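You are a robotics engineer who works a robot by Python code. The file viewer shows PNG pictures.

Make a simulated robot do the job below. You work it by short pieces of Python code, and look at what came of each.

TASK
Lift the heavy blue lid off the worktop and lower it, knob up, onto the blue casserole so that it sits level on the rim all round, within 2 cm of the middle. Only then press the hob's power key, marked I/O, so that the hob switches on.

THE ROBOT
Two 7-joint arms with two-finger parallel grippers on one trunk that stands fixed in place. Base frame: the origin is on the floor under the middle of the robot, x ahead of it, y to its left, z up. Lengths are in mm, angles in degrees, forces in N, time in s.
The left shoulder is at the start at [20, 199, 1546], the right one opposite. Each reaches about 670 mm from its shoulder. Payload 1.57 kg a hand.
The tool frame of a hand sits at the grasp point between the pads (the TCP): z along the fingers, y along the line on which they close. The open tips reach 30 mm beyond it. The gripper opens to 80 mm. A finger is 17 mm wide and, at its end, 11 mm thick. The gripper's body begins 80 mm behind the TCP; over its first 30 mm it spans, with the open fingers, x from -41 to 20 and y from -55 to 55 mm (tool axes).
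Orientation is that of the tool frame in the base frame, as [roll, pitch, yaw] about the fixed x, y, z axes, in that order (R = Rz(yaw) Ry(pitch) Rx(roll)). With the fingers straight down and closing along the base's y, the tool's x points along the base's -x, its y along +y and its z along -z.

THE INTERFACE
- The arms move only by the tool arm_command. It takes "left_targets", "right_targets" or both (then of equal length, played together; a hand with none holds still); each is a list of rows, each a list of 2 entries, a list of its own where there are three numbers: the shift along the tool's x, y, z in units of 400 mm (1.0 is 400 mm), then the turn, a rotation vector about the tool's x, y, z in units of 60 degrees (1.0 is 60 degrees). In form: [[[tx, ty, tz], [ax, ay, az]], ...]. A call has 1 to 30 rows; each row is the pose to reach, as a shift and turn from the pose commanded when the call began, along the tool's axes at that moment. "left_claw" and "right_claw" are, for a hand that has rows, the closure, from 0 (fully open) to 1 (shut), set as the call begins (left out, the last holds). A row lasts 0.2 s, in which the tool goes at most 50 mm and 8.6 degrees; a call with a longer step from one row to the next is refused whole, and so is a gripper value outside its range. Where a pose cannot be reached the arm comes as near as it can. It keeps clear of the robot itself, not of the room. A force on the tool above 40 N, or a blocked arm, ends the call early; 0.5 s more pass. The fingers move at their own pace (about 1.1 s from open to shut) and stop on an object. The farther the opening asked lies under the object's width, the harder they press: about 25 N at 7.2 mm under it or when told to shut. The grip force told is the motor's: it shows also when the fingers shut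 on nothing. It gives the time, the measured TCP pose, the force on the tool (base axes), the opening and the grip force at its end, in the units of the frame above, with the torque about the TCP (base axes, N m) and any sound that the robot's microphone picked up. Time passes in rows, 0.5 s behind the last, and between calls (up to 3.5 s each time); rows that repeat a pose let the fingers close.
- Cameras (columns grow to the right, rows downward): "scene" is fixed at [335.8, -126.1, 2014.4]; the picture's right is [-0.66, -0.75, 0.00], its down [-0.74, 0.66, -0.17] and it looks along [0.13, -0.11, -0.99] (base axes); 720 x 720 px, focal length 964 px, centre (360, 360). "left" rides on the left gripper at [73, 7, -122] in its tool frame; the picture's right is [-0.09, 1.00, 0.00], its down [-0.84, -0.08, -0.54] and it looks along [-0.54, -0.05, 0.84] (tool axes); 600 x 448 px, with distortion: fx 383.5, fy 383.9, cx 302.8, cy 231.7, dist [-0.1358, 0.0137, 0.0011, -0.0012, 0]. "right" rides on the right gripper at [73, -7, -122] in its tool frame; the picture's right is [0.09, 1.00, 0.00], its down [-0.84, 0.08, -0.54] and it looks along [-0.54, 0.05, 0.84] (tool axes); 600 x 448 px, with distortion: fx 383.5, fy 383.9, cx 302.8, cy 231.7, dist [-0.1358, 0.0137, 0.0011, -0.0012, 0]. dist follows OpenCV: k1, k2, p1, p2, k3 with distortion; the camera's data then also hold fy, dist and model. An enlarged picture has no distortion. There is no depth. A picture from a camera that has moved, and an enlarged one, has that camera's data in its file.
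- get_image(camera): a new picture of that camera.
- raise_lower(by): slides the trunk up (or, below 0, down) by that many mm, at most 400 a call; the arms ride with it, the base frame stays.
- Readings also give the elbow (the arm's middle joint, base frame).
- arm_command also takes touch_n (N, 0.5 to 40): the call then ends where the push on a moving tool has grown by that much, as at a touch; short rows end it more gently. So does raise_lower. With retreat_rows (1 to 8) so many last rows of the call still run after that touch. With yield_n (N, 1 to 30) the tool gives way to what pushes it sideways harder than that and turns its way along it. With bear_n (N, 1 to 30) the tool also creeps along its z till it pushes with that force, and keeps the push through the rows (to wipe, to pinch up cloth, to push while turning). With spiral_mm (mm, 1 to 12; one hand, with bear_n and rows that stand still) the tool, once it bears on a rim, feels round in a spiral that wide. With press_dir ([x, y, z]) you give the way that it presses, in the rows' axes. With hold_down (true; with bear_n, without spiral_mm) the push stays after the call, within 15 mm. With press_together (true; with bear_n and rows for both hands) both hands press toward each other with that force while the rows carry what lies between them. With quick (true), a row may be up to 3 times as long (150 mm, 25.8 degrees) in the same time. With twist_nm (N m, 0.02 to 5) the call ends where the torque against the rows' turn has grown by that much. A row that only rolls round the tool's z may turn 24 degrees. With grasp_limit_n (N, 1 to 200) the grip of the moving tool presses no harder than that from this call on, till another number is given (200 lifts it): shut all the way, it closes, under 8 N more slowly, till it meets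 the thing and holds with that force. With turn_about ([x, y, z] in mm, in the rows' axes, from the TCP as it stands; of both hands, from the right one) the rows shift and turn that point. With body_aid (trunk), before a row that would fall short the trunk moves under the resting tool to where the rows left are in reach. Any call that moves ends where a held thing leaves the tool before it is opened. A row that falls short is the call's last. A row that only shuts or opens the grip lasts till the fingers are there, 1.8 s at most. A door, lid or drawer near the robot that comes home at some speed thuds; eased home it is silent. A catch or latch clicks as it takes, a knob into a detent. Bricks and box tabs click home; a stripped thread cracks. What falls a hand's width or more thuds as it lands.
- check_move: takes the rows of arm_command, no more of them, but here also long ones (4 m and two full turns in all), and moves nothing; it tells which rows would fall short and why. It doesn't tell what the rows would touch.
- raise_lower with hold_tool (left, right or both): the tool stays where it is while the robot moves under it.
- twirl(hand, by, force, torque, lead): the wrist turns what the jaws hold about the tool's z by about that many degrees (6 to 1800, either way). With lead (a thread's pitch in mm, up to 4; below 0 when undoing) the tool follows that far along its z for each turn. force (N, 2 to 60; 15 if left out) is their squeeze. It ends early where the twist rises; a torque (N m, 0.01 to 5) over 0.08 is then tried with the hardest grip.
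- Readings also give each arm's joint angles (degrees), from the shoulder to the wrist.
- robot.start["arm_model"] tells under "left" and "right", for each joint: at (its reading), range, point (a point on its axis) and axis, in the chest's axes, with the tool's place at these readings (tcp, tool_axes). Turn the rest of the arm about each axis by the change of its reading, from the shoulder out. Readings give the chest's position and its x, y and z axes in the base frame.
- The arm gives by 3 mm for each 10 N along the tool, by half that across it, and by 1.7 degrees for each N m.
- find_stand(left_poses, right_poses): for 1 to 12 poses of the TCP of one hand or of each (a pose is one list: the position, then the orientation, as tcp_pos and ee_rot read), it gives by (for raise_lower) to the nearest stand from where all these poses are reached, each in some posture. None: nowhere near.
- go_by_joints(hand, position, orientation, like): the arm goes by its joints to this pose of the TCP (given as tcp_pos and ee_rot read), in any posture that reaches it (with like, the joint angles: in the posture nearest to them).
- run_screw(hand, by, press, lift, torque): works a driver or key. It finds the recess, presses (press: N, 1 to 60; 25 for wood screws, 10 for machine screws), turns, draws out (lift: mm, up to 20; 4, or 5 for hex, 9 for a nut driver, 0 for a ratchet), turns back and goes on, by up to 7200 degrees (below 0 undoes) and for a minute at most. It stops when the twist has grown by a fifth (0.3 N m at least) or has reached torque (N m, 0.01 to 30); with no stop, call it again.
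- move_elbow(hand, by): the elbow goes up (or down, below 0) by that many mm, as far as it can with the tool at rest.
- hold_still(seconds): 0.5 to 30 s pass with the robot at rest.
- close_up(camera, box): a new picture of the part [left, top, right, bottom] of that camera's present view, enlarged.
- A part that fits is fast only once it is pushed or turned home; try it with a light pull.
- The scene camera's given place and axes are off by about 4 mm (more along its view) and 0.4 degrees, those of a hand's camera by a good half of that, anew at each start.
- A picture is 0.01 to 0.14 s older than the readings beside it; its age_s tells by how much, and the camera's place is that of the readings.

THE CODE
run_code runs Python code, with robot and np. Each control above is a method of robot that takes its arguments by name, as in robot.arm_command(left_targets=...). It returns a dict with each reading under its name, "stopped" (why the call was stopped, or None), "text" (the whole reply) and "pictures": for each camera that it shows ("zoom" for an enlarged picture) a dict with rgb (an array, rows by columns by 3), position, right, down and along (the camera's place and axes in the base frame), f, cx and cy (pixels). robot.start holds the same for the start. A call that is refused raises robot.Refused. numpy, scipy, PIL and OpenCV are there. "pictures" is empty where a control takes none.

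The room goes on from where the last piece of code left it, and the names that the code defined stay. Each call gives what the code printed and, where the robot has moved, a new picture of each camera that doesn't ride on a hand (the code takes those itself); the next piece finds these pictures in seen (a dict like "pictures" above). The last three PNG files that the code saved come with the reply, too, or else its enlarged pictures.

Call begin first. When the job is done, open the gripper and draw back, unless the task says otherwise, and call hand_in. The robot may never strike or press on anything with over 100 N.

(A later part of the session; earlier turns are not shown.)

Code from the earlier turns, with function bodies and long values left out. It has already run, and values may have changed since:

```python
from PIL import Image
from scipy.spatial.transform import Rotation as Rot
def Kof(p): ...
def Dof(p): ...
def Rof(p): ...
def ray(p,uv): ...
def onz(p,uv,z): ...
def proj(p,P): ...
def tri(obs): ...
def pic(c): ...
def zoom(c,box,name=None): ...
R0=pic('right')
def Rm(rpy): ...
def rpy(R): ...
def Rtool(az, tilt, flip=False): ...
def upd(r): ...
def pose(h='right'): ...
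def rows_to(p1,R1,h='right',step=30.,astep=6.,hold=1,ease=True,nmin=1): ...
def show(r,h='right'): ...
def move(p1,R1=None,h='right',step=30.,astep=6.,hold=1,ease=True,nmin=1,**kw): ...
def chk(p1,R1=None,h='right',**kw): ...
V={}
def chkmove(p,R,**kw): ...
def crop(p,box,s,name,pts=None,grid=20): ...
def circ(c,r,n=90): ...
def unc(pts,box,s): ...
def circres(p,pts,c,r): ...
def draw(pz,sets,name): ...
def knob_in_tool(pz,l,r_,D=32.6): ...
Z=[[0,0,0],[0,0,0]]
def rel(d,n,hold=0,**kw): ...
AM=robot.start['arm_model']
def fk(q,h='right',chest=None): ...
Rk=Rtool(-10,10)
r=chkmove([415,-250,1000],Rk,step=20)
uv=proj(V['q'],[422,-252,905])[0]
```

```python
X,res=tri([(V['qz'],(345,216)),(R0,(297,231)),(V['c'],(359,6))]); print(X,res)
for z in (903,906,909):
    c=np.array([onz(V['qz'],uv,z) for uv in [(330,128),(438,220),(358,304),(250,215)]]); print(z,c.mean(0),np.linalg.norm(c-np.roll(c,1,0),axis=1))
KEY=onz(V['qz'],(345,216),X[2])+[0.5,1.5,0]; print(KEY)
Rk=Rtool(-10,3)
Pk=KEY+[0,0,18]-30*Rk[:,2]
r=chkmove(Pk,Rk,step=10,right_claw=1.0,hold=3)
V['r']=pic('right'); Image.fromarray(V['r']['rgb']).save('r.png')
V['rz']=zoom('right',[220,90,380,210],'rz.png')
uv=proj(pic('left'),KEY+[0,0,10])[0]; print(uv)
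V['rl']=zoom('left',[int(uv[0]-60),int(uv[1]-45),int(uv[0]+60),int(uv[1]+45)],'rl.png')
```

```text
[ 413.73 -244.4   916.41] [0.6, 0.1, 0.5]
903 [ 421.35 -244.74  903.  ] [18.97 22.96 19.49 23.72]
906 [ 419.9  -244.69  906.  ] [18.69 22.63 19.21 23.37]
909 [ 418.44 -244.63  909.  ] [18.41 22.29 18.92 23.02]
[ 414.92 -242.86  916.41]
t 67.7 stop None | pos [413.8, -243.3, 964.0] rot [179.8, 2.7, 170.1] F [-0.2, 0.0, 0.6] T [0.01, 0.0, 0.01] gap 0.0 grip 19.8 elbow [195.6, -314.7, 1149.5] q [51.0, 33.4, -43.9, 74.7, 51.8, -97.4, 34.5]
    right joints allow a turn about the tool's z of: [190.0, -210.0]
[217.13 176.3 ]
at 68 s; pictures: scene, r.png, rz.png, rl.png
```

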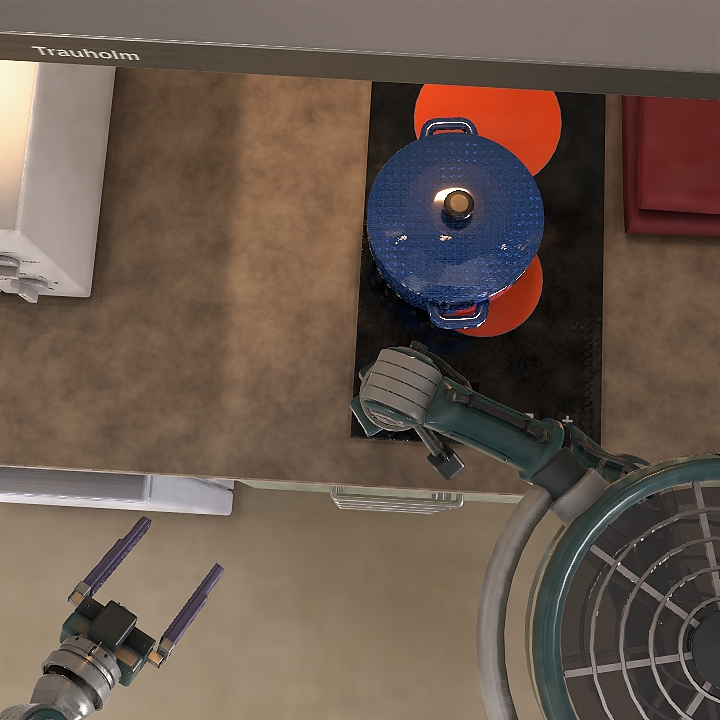

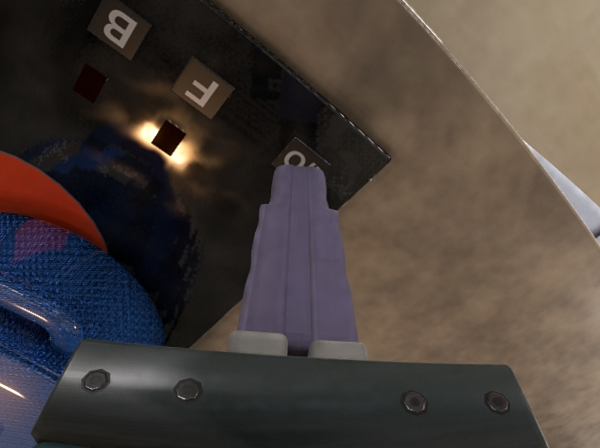

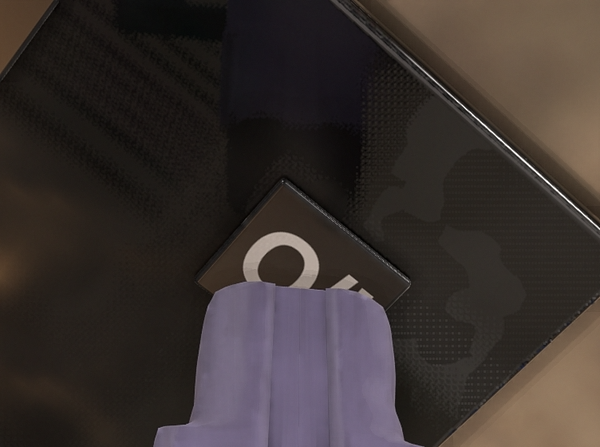

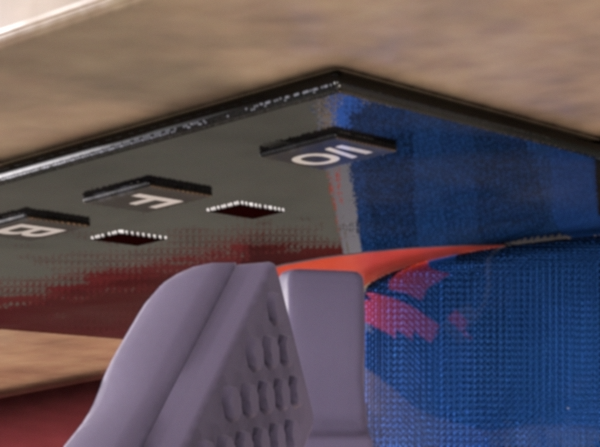

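```python
X,res=tri([(V['qz'],(344,217.5)),(V['rz'],(303.5,283.5)),(V['rl'],(328,150))]); print(X,res)
for z in (908,910): print(onz(V['rz'],(303.5,283.5),z),onz(V['qz'],(344,217.5),z))
KEY=np.array([417.5,-243.5,910])
Pk=KEY+[0,0,7]-30*Rk[:,2]
r=move(Pk,Rk,step=5,hold=2,touch_n=3)
V['sz']=zoom('right',[220,90,380,210],'sz.png')
V['sl']=zoom('left',[157,131,277,221],'sl.png')
```

```text
[ 419.47 -244.22  907.47] [0.7, 1.1, 1.4]
[ 418.18 -243.58  908.  ] [ 418.71 -244.69  908.  ]
[ 417.22 -243.5   910.  ] [ 417.74 -244.65  910.  ]
t 69.5 stop None | pos [415.7, -242.6, 947.1] rot [180.0, 3.2, 170.1] F [0.0, 0.6, 0.6] T [0.0, 0.0, 0.03] gap 0.0 grip 19.4 elbow [194.8, -310.1, 1146.6] q [49.9, 32.3, -44.7, 72.1, 50.3, -94.2, 33.6]
    right joints allow a turn about the tool's z of: [190.0, -210.0]
at 70 s; pictures: scene, sz.png, sl.png
```

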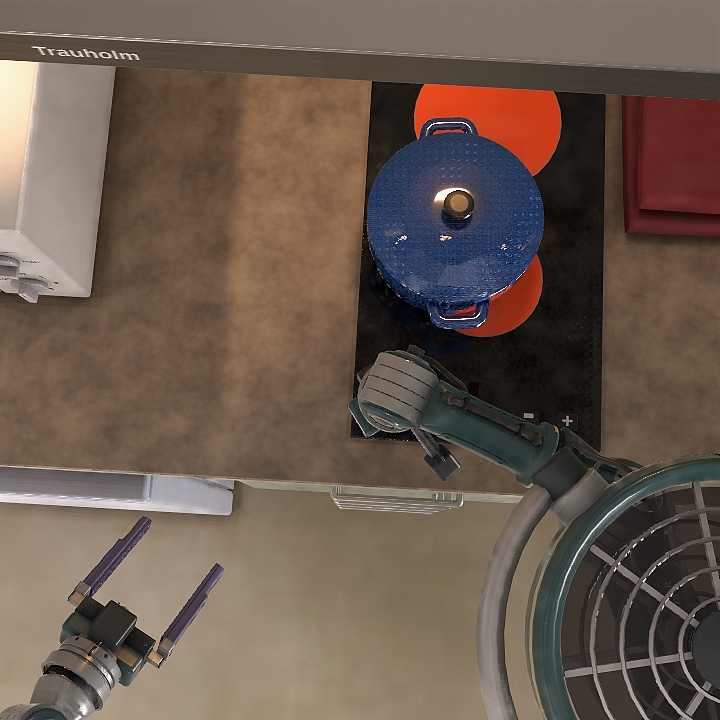

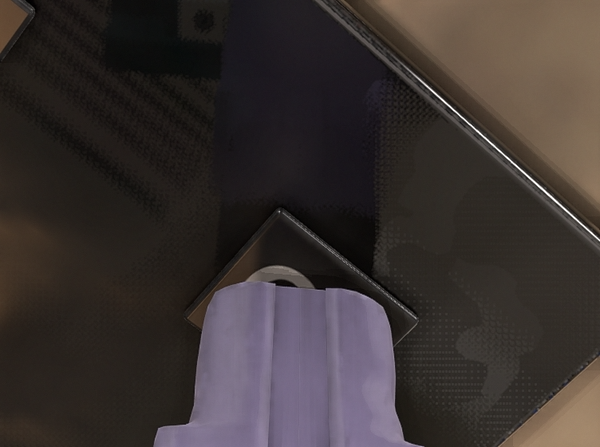

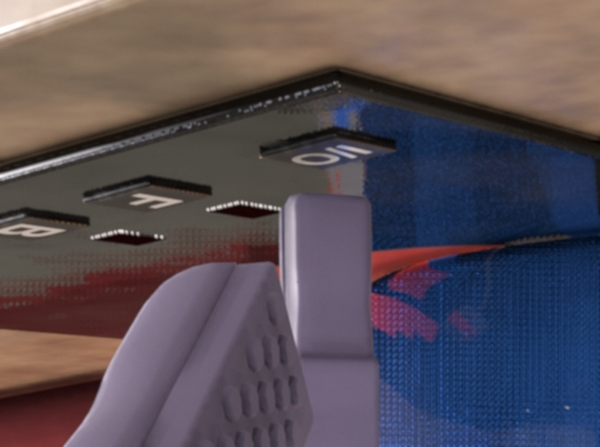

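```python
Rk=Rtool(-10,0.5)
r=move([418,-243,944],Rk,step=3,hold=2,touch_n=3)
p,R=pose()
d=R.T@np.array([0,0,-1.])
rows=[[(d*(i+1)*0.7/400).tolist(),[0,0,0]] for i in range(18)]
last=18*0.7
rows+=[[(d*(last-a)/400).tolist(),[0,0,0]] for a in (0,6,16,26)]
r=upd(robot.arm_command(right_targets=rows,touch_n=6,retreat_rows=4)); show(r)
V['t']=pic('right'); Image.fromarray(V['t']['rgb']).save('t.png')
V['tl']=zoom('left',[137,131,277,236],'tl.png')
```

```text
t 70.7 stop None | pos [418.5, -243.9, 944.5] rot [-179.9, 0.5, 169.9] F [-0.4, -0.7, 0.4] T [0.02, 0.03, 0.04] gap 0.0 grip 19.9 elbow [203.0, -301.2, 1154.0] q [52.3, 29.8, -45.2, 65.3, 50.9, -94.8, 30.8]
    right joints allow a turn about the tool's z of: [190.0, -210.0]
t 75.8 stop None | pos [417.9, -244.4, 960.6] rot [-179.9, 0.5, 169.9] F [-0.1, 0.5, -0.2] T [0.0, -0.03, -0.03] gap 0.0 grip 19.8 elbow [200.3, -306.2, 1157.9] q [53.4, 30.7, -44.3, 68.1, 51.5, -97.9, 31.8]
    right joints allow a turn about the tool's z of: [190.0, -210.0]
    a touch in row 16; it went on from row 19
    heard: click
at 76 s; pictures: scene, t.png, tl.png
```

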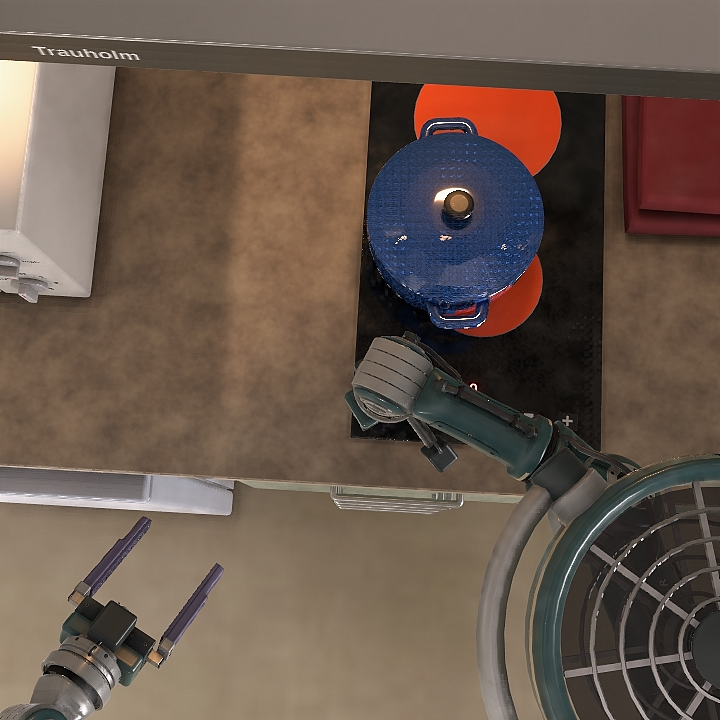

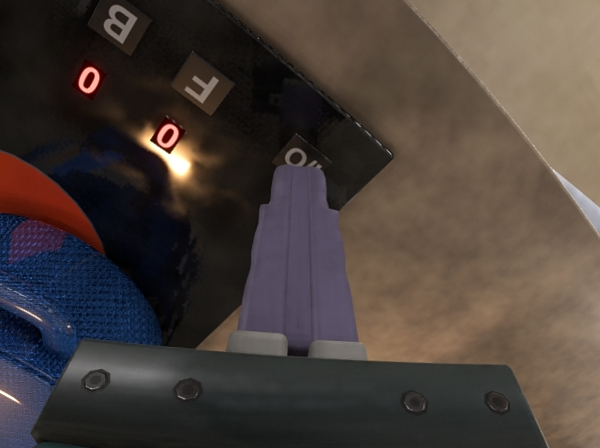

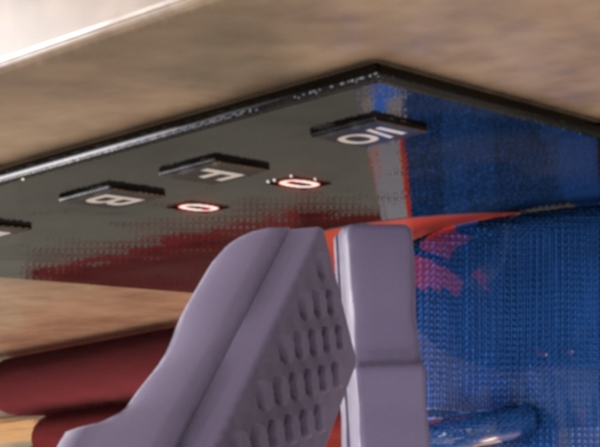

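```python
r=chkmove([410,-235,1030],Rtool(-10,15),step=25,hold=0)
r=chkmove([385,-150,1060],Rtool(0,30),step=25,right_claw=0.0,hold=2)
r=upd(robot.raise_lower(by=120)); show(r)
r=upd(robot.hold_still(seconds=20)); show(r)
V['us']=zoom('scene',[320,100,640,470],'us.png')
V['u']=pic('right'); Image.fromarray(V['u']['rgb']).save('u.png')
```

```text
t 77.2 stop None | pos [411.1, -233.3, 1029.9] rot [-179.7, 15.1, 169.8] F [-0.1, -0.5, -0.5] T [0.03, 0.02, 0.0] gap 0.0 grip 19.5 elbow [179.3, -339.1, 1156.5] q [49.8, 39.4, -40.0, 98.4, 49.0, -103.1, 45.9]
    right joints allow a turn about the tool's z of: [140.0, -230.0]
t 79.0 stop None | pos [384.8, -151.4, 1060.8] rot [179.9, 29.9, -179.8] F [-0.1, 0.2, -0.2] T [-0.01, 0.0, 0.01] gap 79.9 grip 0.0 elbow [184.5, -324.3, 1143.3] q [46.7, 35.8, -45.1, 123.1, 38.7, -105.1, 56.0]
    right joints allow a turn about the tool's z of: [130.0, -250.0]
t 81.1 stop None | pos [384.5, -150.9, 1178.6] rot [180.0, 29.6, -179.8] F [-0.2, -0.4, -0.7] T [0.0, -0.01, 0.0] gap 79.9 grip 0.1 elbow [181.2, -326.6, 1266.9] q [47.3, 36.3, -45.9, 123.0, 39.2, -104.6, 56.6]
t 101.1 stop None | pos [385.3, -150.7, 1179.8] rot [179.8, 29.8, -179.9] F [-0.3, -0.1, -0.2] T [0.03, 0.0, 0.02] gap 79.9 grip 0.1 elbow [181.2, -326.6, 1266.9] q [47.4, 36.3, -45.9, 123.1, 39.3, -104.7, 56.6]
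at 101 s; pictures: scene, us.png, u.png
```

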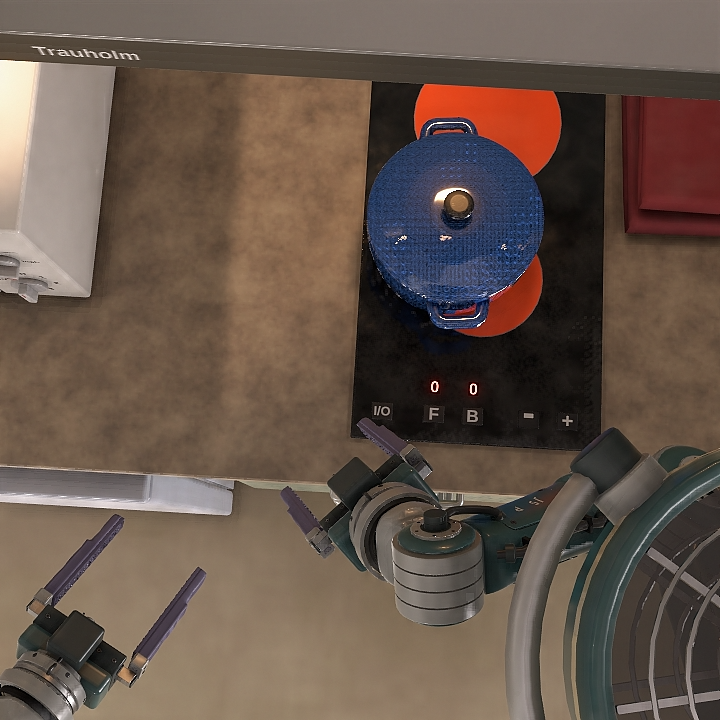

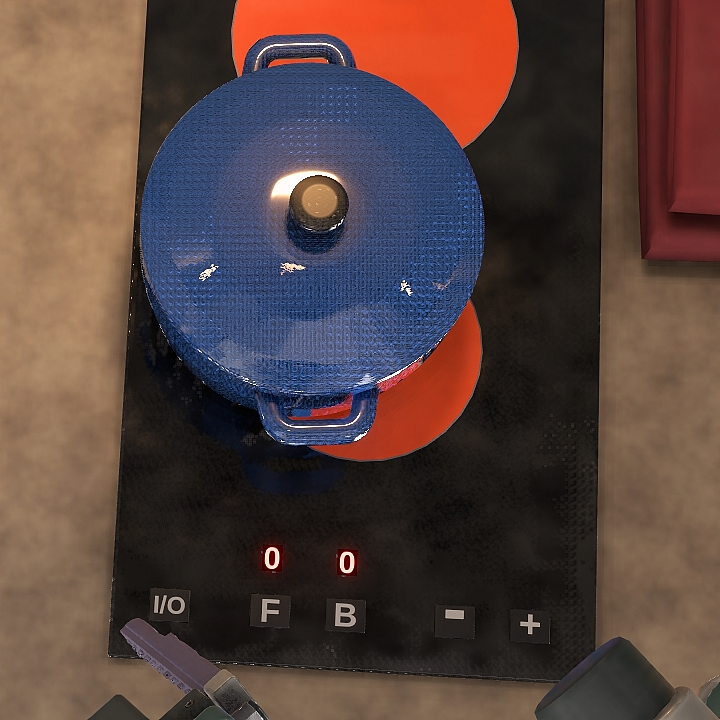

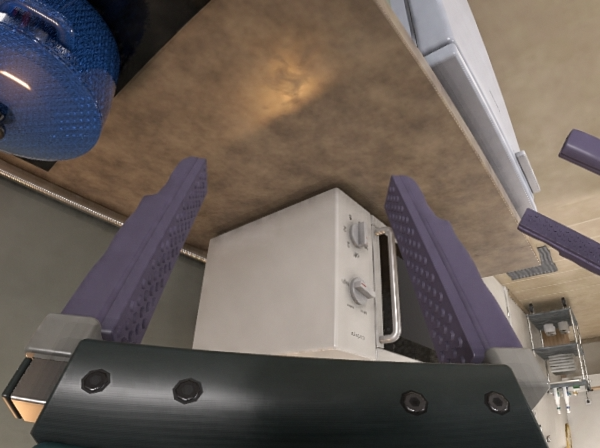

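Request:
hand_in()

```text
Handed in.
```

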